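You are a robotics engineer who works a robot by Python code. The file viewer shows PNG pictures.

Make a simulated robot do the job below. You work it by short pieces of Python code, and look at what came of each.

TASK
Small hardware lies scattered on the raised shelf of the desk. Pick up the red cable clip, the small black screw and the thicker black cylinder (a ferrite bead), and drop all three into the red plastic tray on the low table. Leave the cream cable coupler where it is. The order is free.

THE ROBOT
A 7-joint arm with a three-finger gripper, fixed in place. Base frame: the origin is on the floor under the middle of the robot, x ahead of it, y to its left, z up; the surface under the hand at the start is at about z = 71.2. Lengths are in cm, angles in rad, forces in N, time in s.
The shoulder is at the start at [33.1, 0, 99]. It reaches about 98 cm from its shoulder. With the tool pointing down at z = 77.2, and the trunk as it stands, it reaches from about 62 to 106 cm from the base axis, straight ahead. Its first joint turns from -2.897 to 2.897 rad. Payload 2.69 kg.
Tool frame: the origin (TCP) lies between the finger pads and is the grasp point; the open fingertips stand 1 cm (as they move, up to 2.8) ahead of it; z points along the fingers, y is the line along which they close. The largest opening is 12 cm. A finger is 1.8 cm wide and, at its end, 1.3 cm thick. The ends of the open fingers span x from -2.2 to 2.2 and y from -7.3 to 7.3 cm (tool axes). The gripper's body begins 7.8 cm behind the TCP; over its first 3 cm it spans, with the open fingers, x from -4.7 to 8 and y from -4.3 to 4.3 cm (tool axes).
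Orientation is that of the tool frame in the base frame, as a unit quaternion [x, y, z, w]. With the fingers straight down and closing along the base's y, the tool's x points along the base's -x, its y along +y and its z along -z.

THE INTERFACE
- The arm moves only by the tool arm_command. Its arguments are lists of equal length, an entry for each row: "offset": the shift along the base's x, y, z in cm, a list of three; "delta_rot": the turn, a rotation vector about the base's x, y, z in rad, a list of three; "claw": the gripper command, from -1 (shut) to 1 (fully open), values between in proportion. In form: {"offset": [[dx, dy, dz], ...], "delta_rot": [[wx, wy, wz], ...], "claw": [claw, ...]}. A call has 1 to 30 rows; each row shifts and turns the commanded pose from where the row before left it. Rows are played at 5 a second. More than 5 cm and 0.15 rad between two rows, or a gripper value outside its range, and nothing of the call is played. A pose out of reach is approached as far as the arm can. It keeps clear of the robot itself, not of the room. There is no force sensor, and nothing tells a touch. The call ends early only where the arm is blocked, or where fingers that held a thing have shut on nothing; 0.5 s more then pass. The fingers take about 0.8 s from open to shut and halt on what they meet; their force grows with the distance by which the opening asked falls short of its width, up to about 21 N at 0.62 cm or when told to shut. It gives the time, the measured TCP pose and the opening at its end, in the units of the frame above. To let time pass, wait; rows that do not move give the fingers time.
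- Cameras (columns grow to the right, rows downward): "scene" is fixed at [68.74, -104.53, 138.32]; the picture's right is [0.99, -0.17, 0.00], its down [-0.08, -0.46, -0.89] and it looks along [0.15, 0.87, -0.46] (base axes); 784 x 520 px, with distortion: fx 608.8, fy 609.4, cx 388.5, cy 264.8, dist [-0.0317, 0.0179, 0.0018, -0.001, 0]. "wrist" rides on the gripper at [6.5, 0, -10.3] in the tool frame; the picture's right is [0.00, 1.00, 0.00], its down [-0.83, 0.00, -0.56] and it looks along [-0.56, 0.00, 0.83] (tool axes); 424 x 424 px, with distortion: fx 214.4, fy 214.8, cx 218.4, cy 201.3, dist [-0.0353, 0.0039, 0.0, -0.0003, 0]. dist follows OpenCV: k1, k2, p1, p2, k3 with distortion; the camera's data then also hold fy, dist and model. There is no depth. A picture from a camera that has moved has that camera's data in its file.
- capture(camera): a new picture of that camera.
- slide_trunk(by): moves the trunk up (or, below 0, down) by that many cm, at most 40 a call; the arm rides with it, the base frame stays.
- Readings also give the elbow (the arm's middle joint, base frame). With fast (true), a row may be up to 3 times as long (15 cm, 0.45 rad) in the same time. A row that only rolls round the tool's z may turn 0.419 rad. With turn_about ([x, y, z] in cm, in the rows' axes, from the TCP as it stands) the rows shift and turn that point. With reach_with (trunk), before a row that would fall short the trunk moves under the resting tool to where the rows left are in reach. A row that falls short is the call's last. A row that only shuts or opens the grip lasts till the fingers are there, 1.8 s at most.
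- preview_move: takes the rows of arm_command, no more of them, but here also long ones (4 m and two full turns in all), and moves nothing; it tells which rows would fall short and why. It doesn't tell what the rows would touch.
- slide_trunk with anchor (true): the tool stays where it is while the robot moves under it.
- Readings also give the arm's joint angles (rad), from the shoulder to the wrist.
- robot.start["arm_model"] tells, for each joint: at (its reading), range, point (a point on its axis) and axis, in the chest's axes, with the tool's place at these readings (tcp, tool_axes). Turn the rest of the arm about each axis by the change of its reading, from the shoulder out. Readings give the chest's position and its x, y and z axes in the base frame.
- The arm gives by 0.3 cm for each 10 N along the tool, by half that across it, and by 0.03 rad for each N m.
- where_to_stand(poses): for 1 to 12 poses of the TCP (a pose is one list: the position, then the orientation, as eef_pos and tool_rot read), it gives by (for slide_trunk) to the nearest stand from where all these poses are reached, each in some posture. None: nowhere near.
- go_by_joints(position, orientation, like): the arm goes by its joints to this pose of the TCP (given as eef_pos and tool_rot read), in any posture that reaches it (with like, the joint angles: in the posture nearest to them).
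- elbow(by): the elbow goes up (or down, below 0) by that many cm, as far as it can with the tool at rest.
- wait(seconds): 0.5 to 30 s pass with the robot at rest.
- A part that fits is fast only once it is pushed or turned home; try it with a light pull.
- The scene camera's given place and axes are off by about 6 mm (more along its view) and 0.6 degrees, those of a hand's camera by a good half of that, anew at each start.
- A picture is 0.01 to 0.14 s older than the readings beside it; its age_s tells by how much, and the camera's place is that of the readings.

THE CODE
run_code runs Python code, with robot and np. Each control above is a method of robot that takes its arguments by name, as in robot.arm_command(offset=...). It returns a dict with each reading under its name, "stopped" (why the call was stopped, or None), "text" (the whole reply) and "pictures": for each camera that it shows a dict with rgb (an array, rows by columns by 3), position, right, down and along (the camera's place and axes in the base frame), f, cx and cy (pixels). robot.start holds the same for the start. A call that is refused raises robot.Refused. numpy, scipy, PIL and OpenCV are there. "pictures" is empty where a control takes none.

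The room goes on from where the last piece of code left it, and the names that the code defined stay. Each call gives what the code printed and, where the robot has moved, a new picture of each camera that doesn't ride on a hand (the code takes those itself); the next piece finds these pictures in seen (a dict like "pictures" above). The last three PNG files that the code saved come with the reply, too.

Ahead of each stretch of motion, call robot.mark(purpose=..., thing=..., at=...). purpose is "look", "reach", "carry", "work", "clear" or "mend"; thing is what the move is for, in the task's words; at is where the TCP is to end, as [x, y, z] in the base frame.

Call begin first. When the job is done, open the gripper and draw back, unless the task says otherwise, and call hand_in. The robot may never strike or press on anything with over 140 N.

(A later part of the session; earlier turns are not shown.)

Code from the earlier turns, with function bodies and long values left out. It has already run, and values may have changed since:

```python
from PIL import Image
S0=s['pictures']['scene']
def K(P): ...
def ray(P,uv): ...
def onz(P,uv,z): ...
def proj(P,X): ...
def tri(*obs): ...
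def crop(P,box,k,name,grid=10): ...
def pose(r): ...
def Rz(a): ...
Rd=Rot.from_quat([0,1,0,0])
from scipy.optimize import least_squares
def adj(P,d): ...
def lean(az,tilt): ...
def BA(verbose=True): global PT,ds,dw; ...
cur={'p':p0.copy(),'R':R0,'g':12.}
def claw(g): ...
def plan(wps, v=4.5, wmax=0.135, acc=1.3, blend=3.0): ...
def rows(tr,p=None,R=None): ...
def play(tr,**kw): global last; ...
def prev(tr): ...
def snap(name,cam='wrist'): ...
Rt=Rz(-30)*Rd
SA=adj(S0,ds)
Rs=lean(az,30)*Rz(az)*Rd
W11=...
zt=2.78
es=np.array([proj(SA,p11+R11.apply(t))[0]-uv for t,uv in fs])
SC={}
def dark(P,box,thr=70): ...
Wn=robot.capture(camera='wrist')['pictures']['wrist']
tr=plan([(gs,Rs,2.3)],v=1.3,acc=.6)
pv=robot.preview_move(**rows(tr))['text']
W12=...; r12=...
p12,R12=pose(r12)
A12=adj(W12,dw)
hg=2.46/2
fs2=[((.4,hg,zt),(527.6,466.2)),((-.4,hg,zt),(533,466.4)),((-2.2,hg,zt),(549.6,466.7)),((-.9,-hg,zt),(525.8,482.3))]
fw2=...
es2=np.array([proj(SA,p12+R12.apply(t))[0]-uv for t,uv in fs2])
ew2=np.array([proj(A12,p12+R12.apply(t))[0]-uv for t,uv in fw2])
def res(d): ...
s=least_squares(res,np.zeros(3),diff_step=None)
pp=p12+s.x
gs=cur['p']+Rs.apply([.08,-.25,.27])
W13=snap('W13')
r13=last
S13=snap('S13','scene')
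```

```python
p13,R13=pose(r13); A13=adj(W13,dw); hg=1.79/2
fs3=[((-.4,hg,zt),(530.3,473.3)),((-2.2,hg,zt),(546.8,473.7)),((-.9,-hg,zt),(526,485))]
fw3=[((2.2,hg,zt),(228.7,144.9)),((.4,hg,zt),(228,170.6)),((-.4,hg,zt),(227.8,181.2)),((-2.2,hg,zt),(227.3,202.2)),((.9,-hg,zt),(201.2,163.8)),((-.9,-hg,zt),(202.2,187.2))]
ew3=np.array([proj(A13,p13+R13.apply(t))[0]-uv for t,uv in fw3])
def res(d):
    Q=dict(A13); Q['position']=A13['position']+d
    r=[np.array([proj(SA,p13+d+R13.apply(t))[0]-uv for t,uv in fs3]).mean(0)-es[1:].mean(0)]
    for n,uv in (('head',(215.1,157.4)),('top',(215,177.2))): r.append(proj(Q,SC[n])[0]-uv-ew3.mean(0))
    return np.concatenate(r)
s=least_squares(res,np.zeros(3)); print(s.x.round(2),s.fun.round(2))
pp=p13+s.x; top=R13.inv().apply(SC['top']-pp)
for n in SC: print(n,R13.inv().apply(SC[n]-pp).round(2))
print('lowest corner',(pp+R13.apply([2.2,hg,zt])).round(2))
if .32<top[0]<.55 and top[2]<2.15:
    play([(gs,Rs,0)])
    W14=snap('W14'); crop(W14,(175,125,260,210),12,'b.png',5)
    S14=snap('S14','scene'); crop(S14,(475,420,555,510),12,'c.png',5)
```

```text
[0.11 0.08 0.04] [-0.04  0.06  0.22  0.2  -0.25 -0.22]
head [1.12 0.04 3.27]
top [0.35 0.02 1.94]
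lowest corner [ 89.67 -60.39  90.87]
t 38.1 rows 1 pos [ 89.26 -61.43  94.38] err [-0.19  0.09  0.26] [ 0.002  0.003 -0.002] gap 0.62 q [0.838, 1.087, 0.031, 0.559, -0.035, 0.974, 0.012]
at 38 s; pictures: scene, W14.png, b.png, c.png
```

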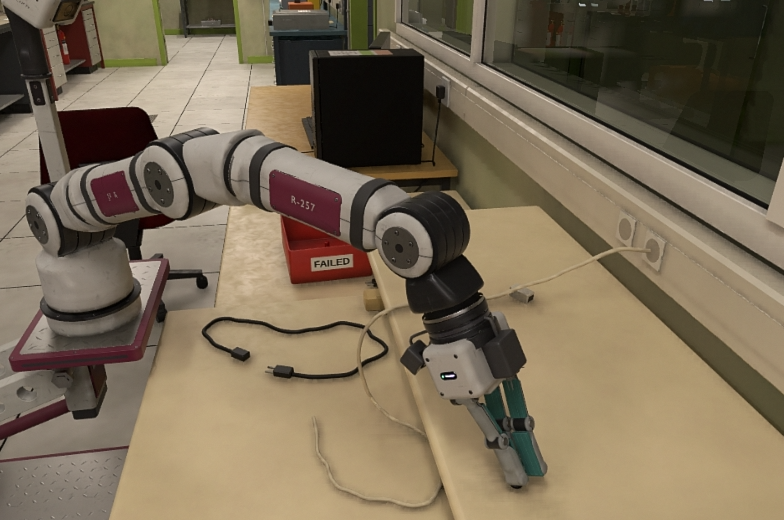

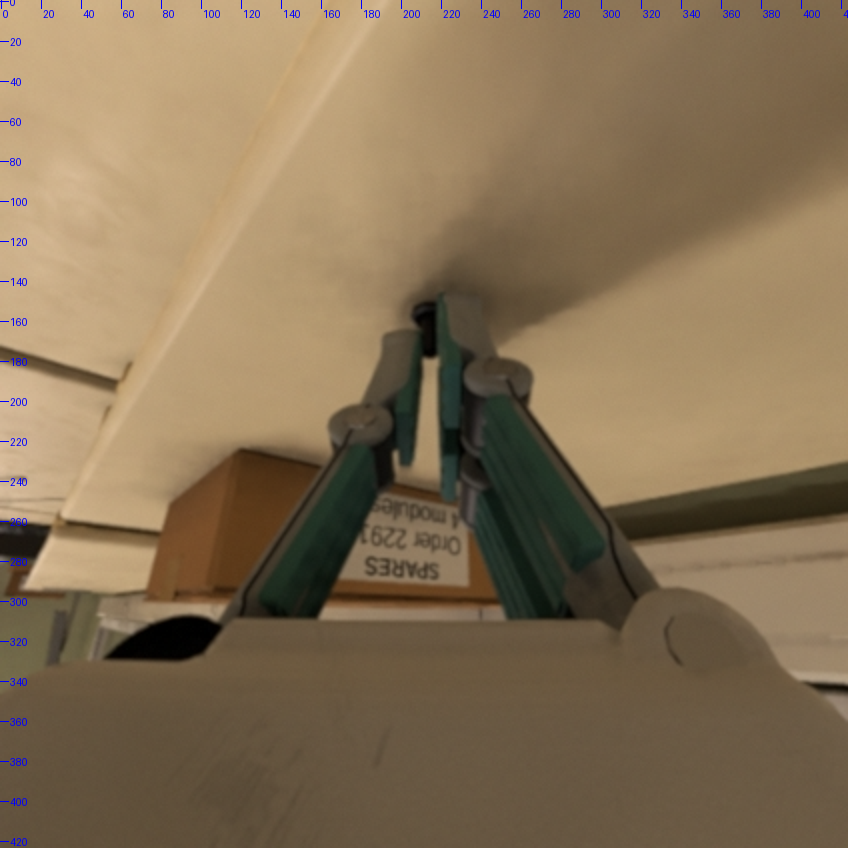

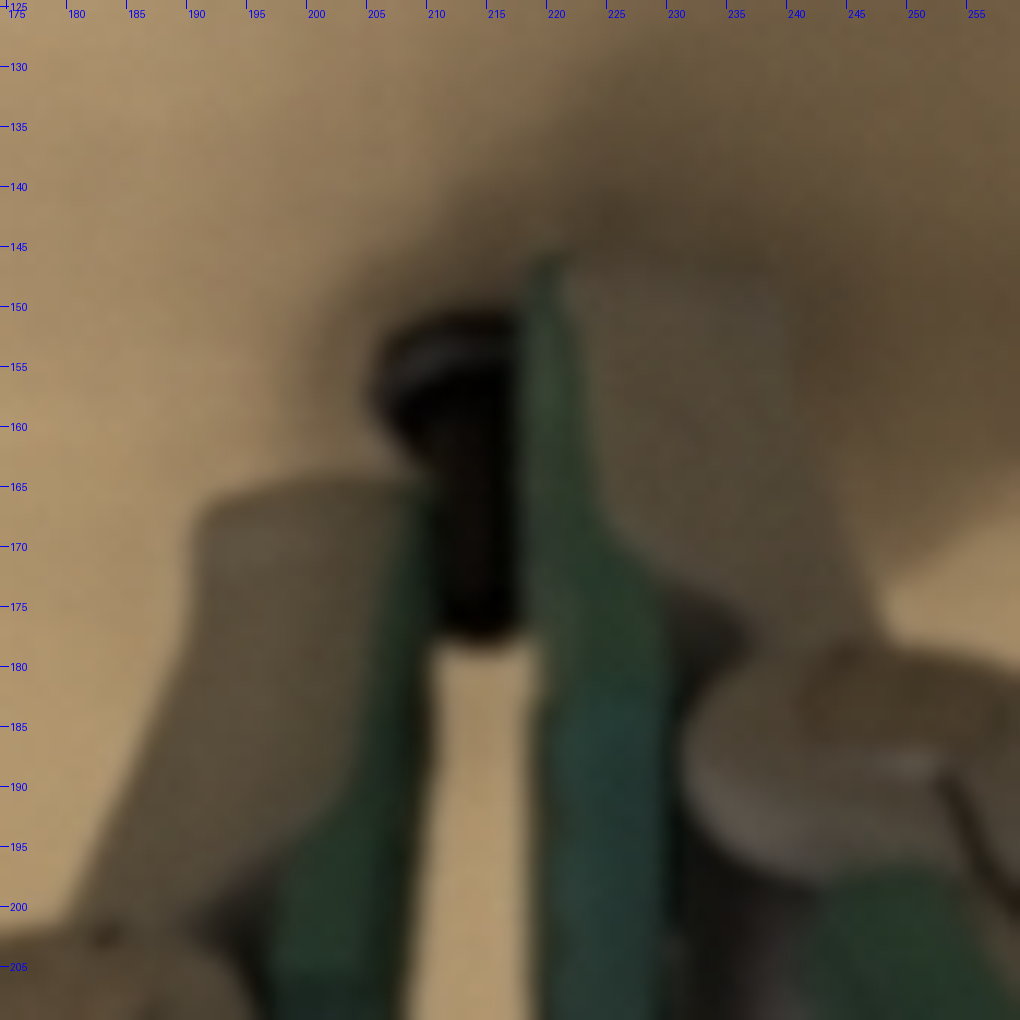

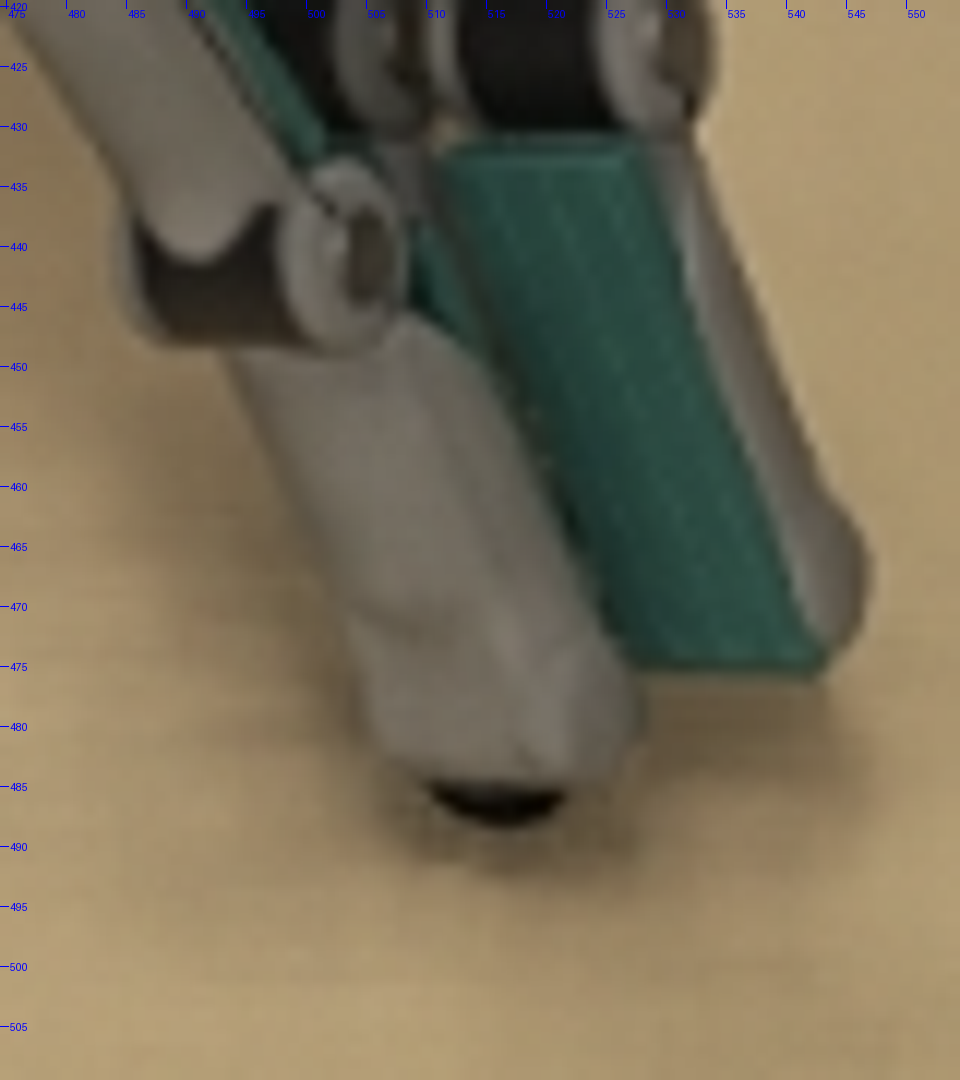

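```python
drop3=np.array([74.8,36.8,73.2])
robot.mark(purpose='carry',thing='small black screw',at=drop3.tolist())
tr=plan([(gs-Rs.apply([0,0,6]),Rs,0),([86,-25,99.5],lean(-25,12)*Rz(-40)*Rd,0),([83,18,99],Rt,0),([75.8,35,91],Rt,0),([drop3[0],drop3[1],83],Rt,0),(drop3,Rt,0)],v=4.85,blend=2.2,acc=1.15)
print(len(tr),[t[0].round(1).tolist() for t in tr])
pv=robot.preview_move(**rows(tr[:30]))['text']; print(pv)
if pv.startswith('every row') and len(tr)<=30:
    ok=play(tr); W15=snap('W15')
```

```text
29 [[89.2, -61.2, 94.8], [88.5, -60.4, 96.5], [87.6, -58.5, 98.7], [87.2, -54.4, 99.3], [87.0, -49.7, 99.4], [86.8, -44.8, 99.4], [86.6, -40.0, 99.4], [86.4, -35.2, 99.4], [86.2, -30.4, 99.5], [86.0, -25.6, 99.5], [85.7, -20.8, 99.5], [85.4, -16.0, 99.4], [85.0, -11.3, 99.3], [84.7, -6.4, 99.3], [84.4, -1.6, 99.2], [84.0, 3.2, 99.2], [83.7, 7.9, 99.1], [83.4, 12.8, 99.1], [82.8, 17.5, 98.7], [81.4, 21.8, 97.2], [79.7, 25.9, 95.3], [77.9, 30.0, 93.4], [76.3, 33.9, 91.1], [75.3, 35.9, 87.0], [74.9, 36.7, 82.3], [74.8, 36.8, 78.3], [74.8, 36.8, 75.5], [74.8, 36.8, 73.8], [74.8, 36.8, 73.2]]
every row is in reach
t 45.0 rows 29 pos [74.87 36.72 73.4 ] err [ 0.07 -0.08  0.2 ] [0.    0.    0.002] gap 0.62 q [-0.548, 0.845, 0.255, 1.667, -0.309, 0.67, 1.487]
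at 45 s; pictures: scene, W15.png
```

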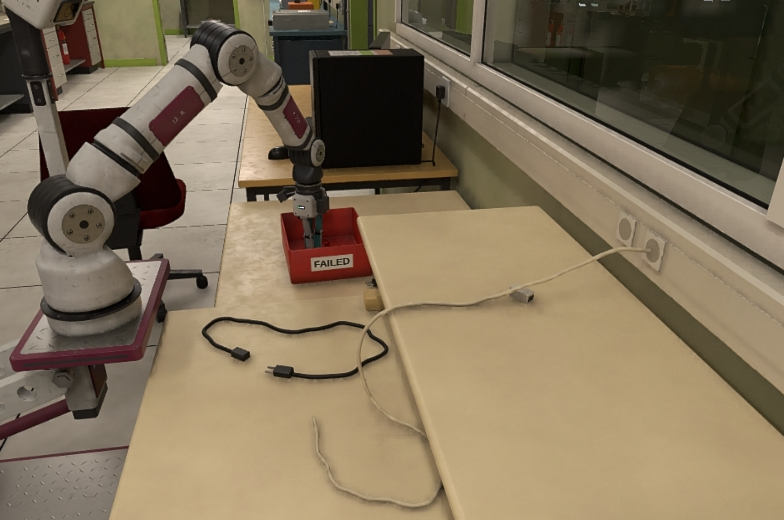

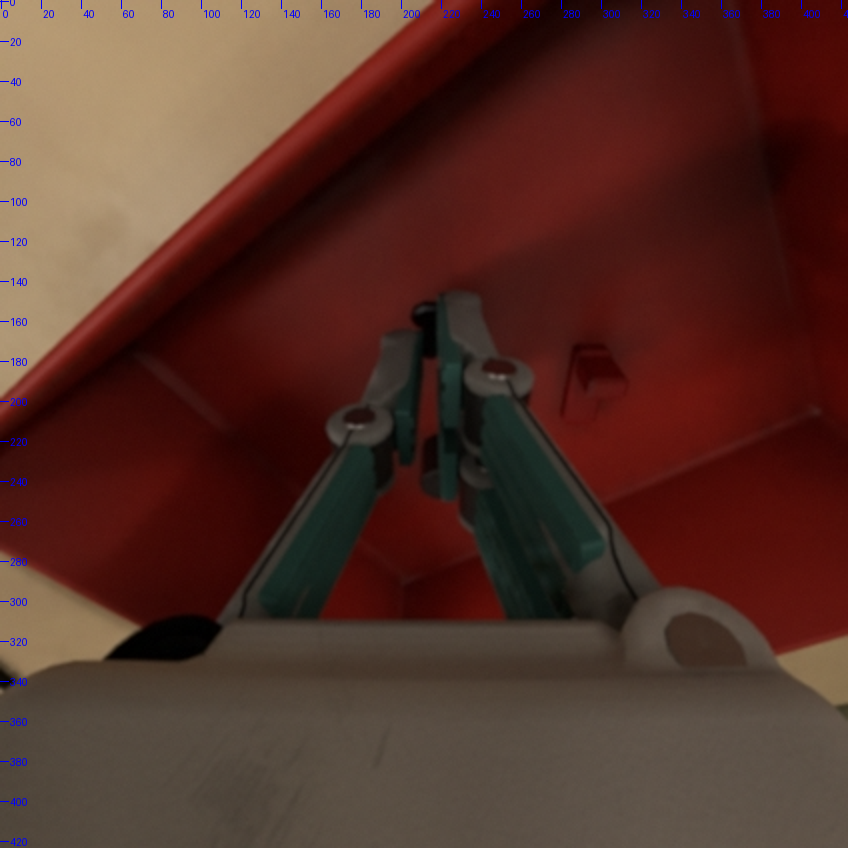

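```python
end=np.array([74.8,36.8,94.])
robot.mark(purpose='clear',thing='small black screw',at=end.tolist())
first=[(drop3,Rt,3.5)]
cur['g']=3.5
tr=first+plan([([74.8,36.8,80],Rt,4.0),([74.8,36.8,91],Rt,12),(end,Rt,12)])
play(tr)
W16=snap('W16'); crop(W16,(150,70,310,210),6,'b.png')
S16=snap('S16','scene')
d=np.abs(S16['rgb'].astype(int)-S0['rgb'].astype(int)).max(2)
Image.fromarray(np.clip(d*4,0,255).astype(np.uint8)).save('c.png')
```

```text
t 47.7 rows 9 pos [74.88 36.92 94.1 ] err [0.08 0.12 0.1 ] [ 0.001 -0.002 -0.002] gap 11.95 q [-0.485, 0.545, 0.347, 1.541, -0.202, 1.087, 1.405]
at 48 s; pictures: scene, W16.png, b.png, c.png
```

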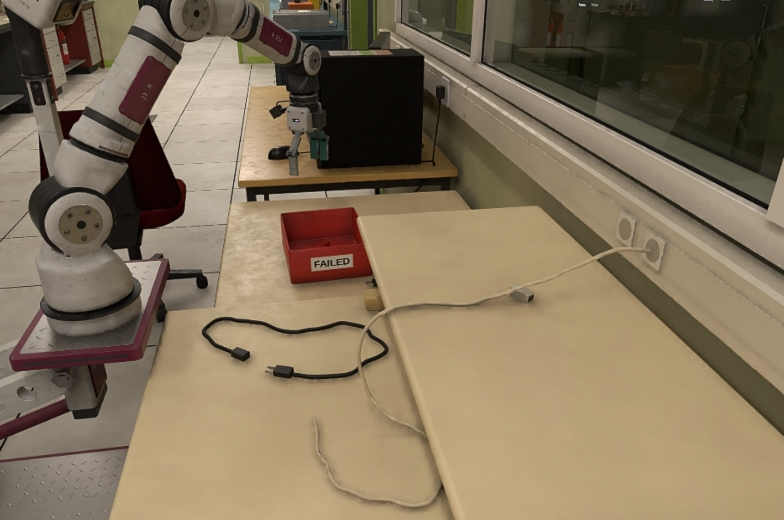

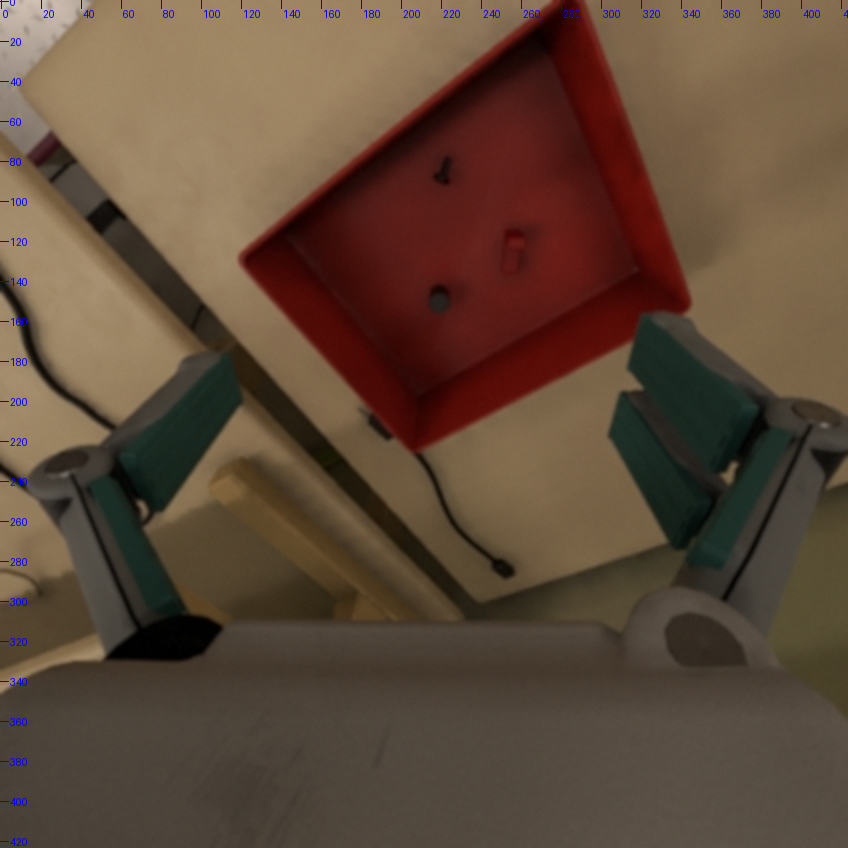

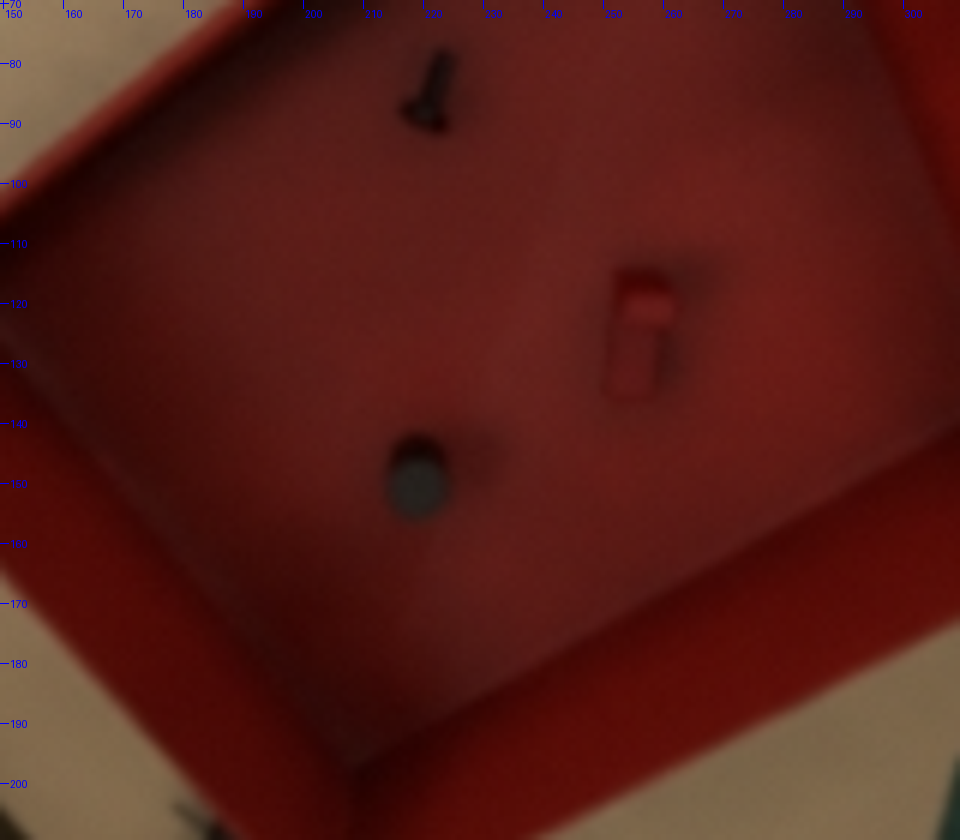

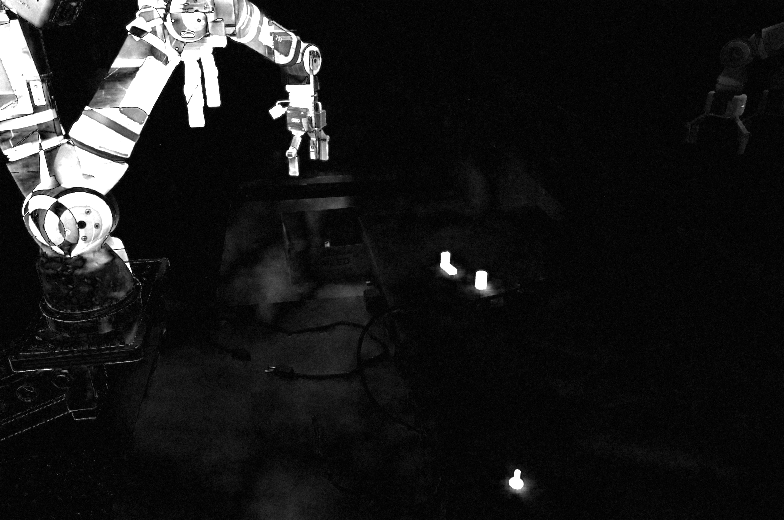

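Request:
hand_in()

```text
Handed in.
```

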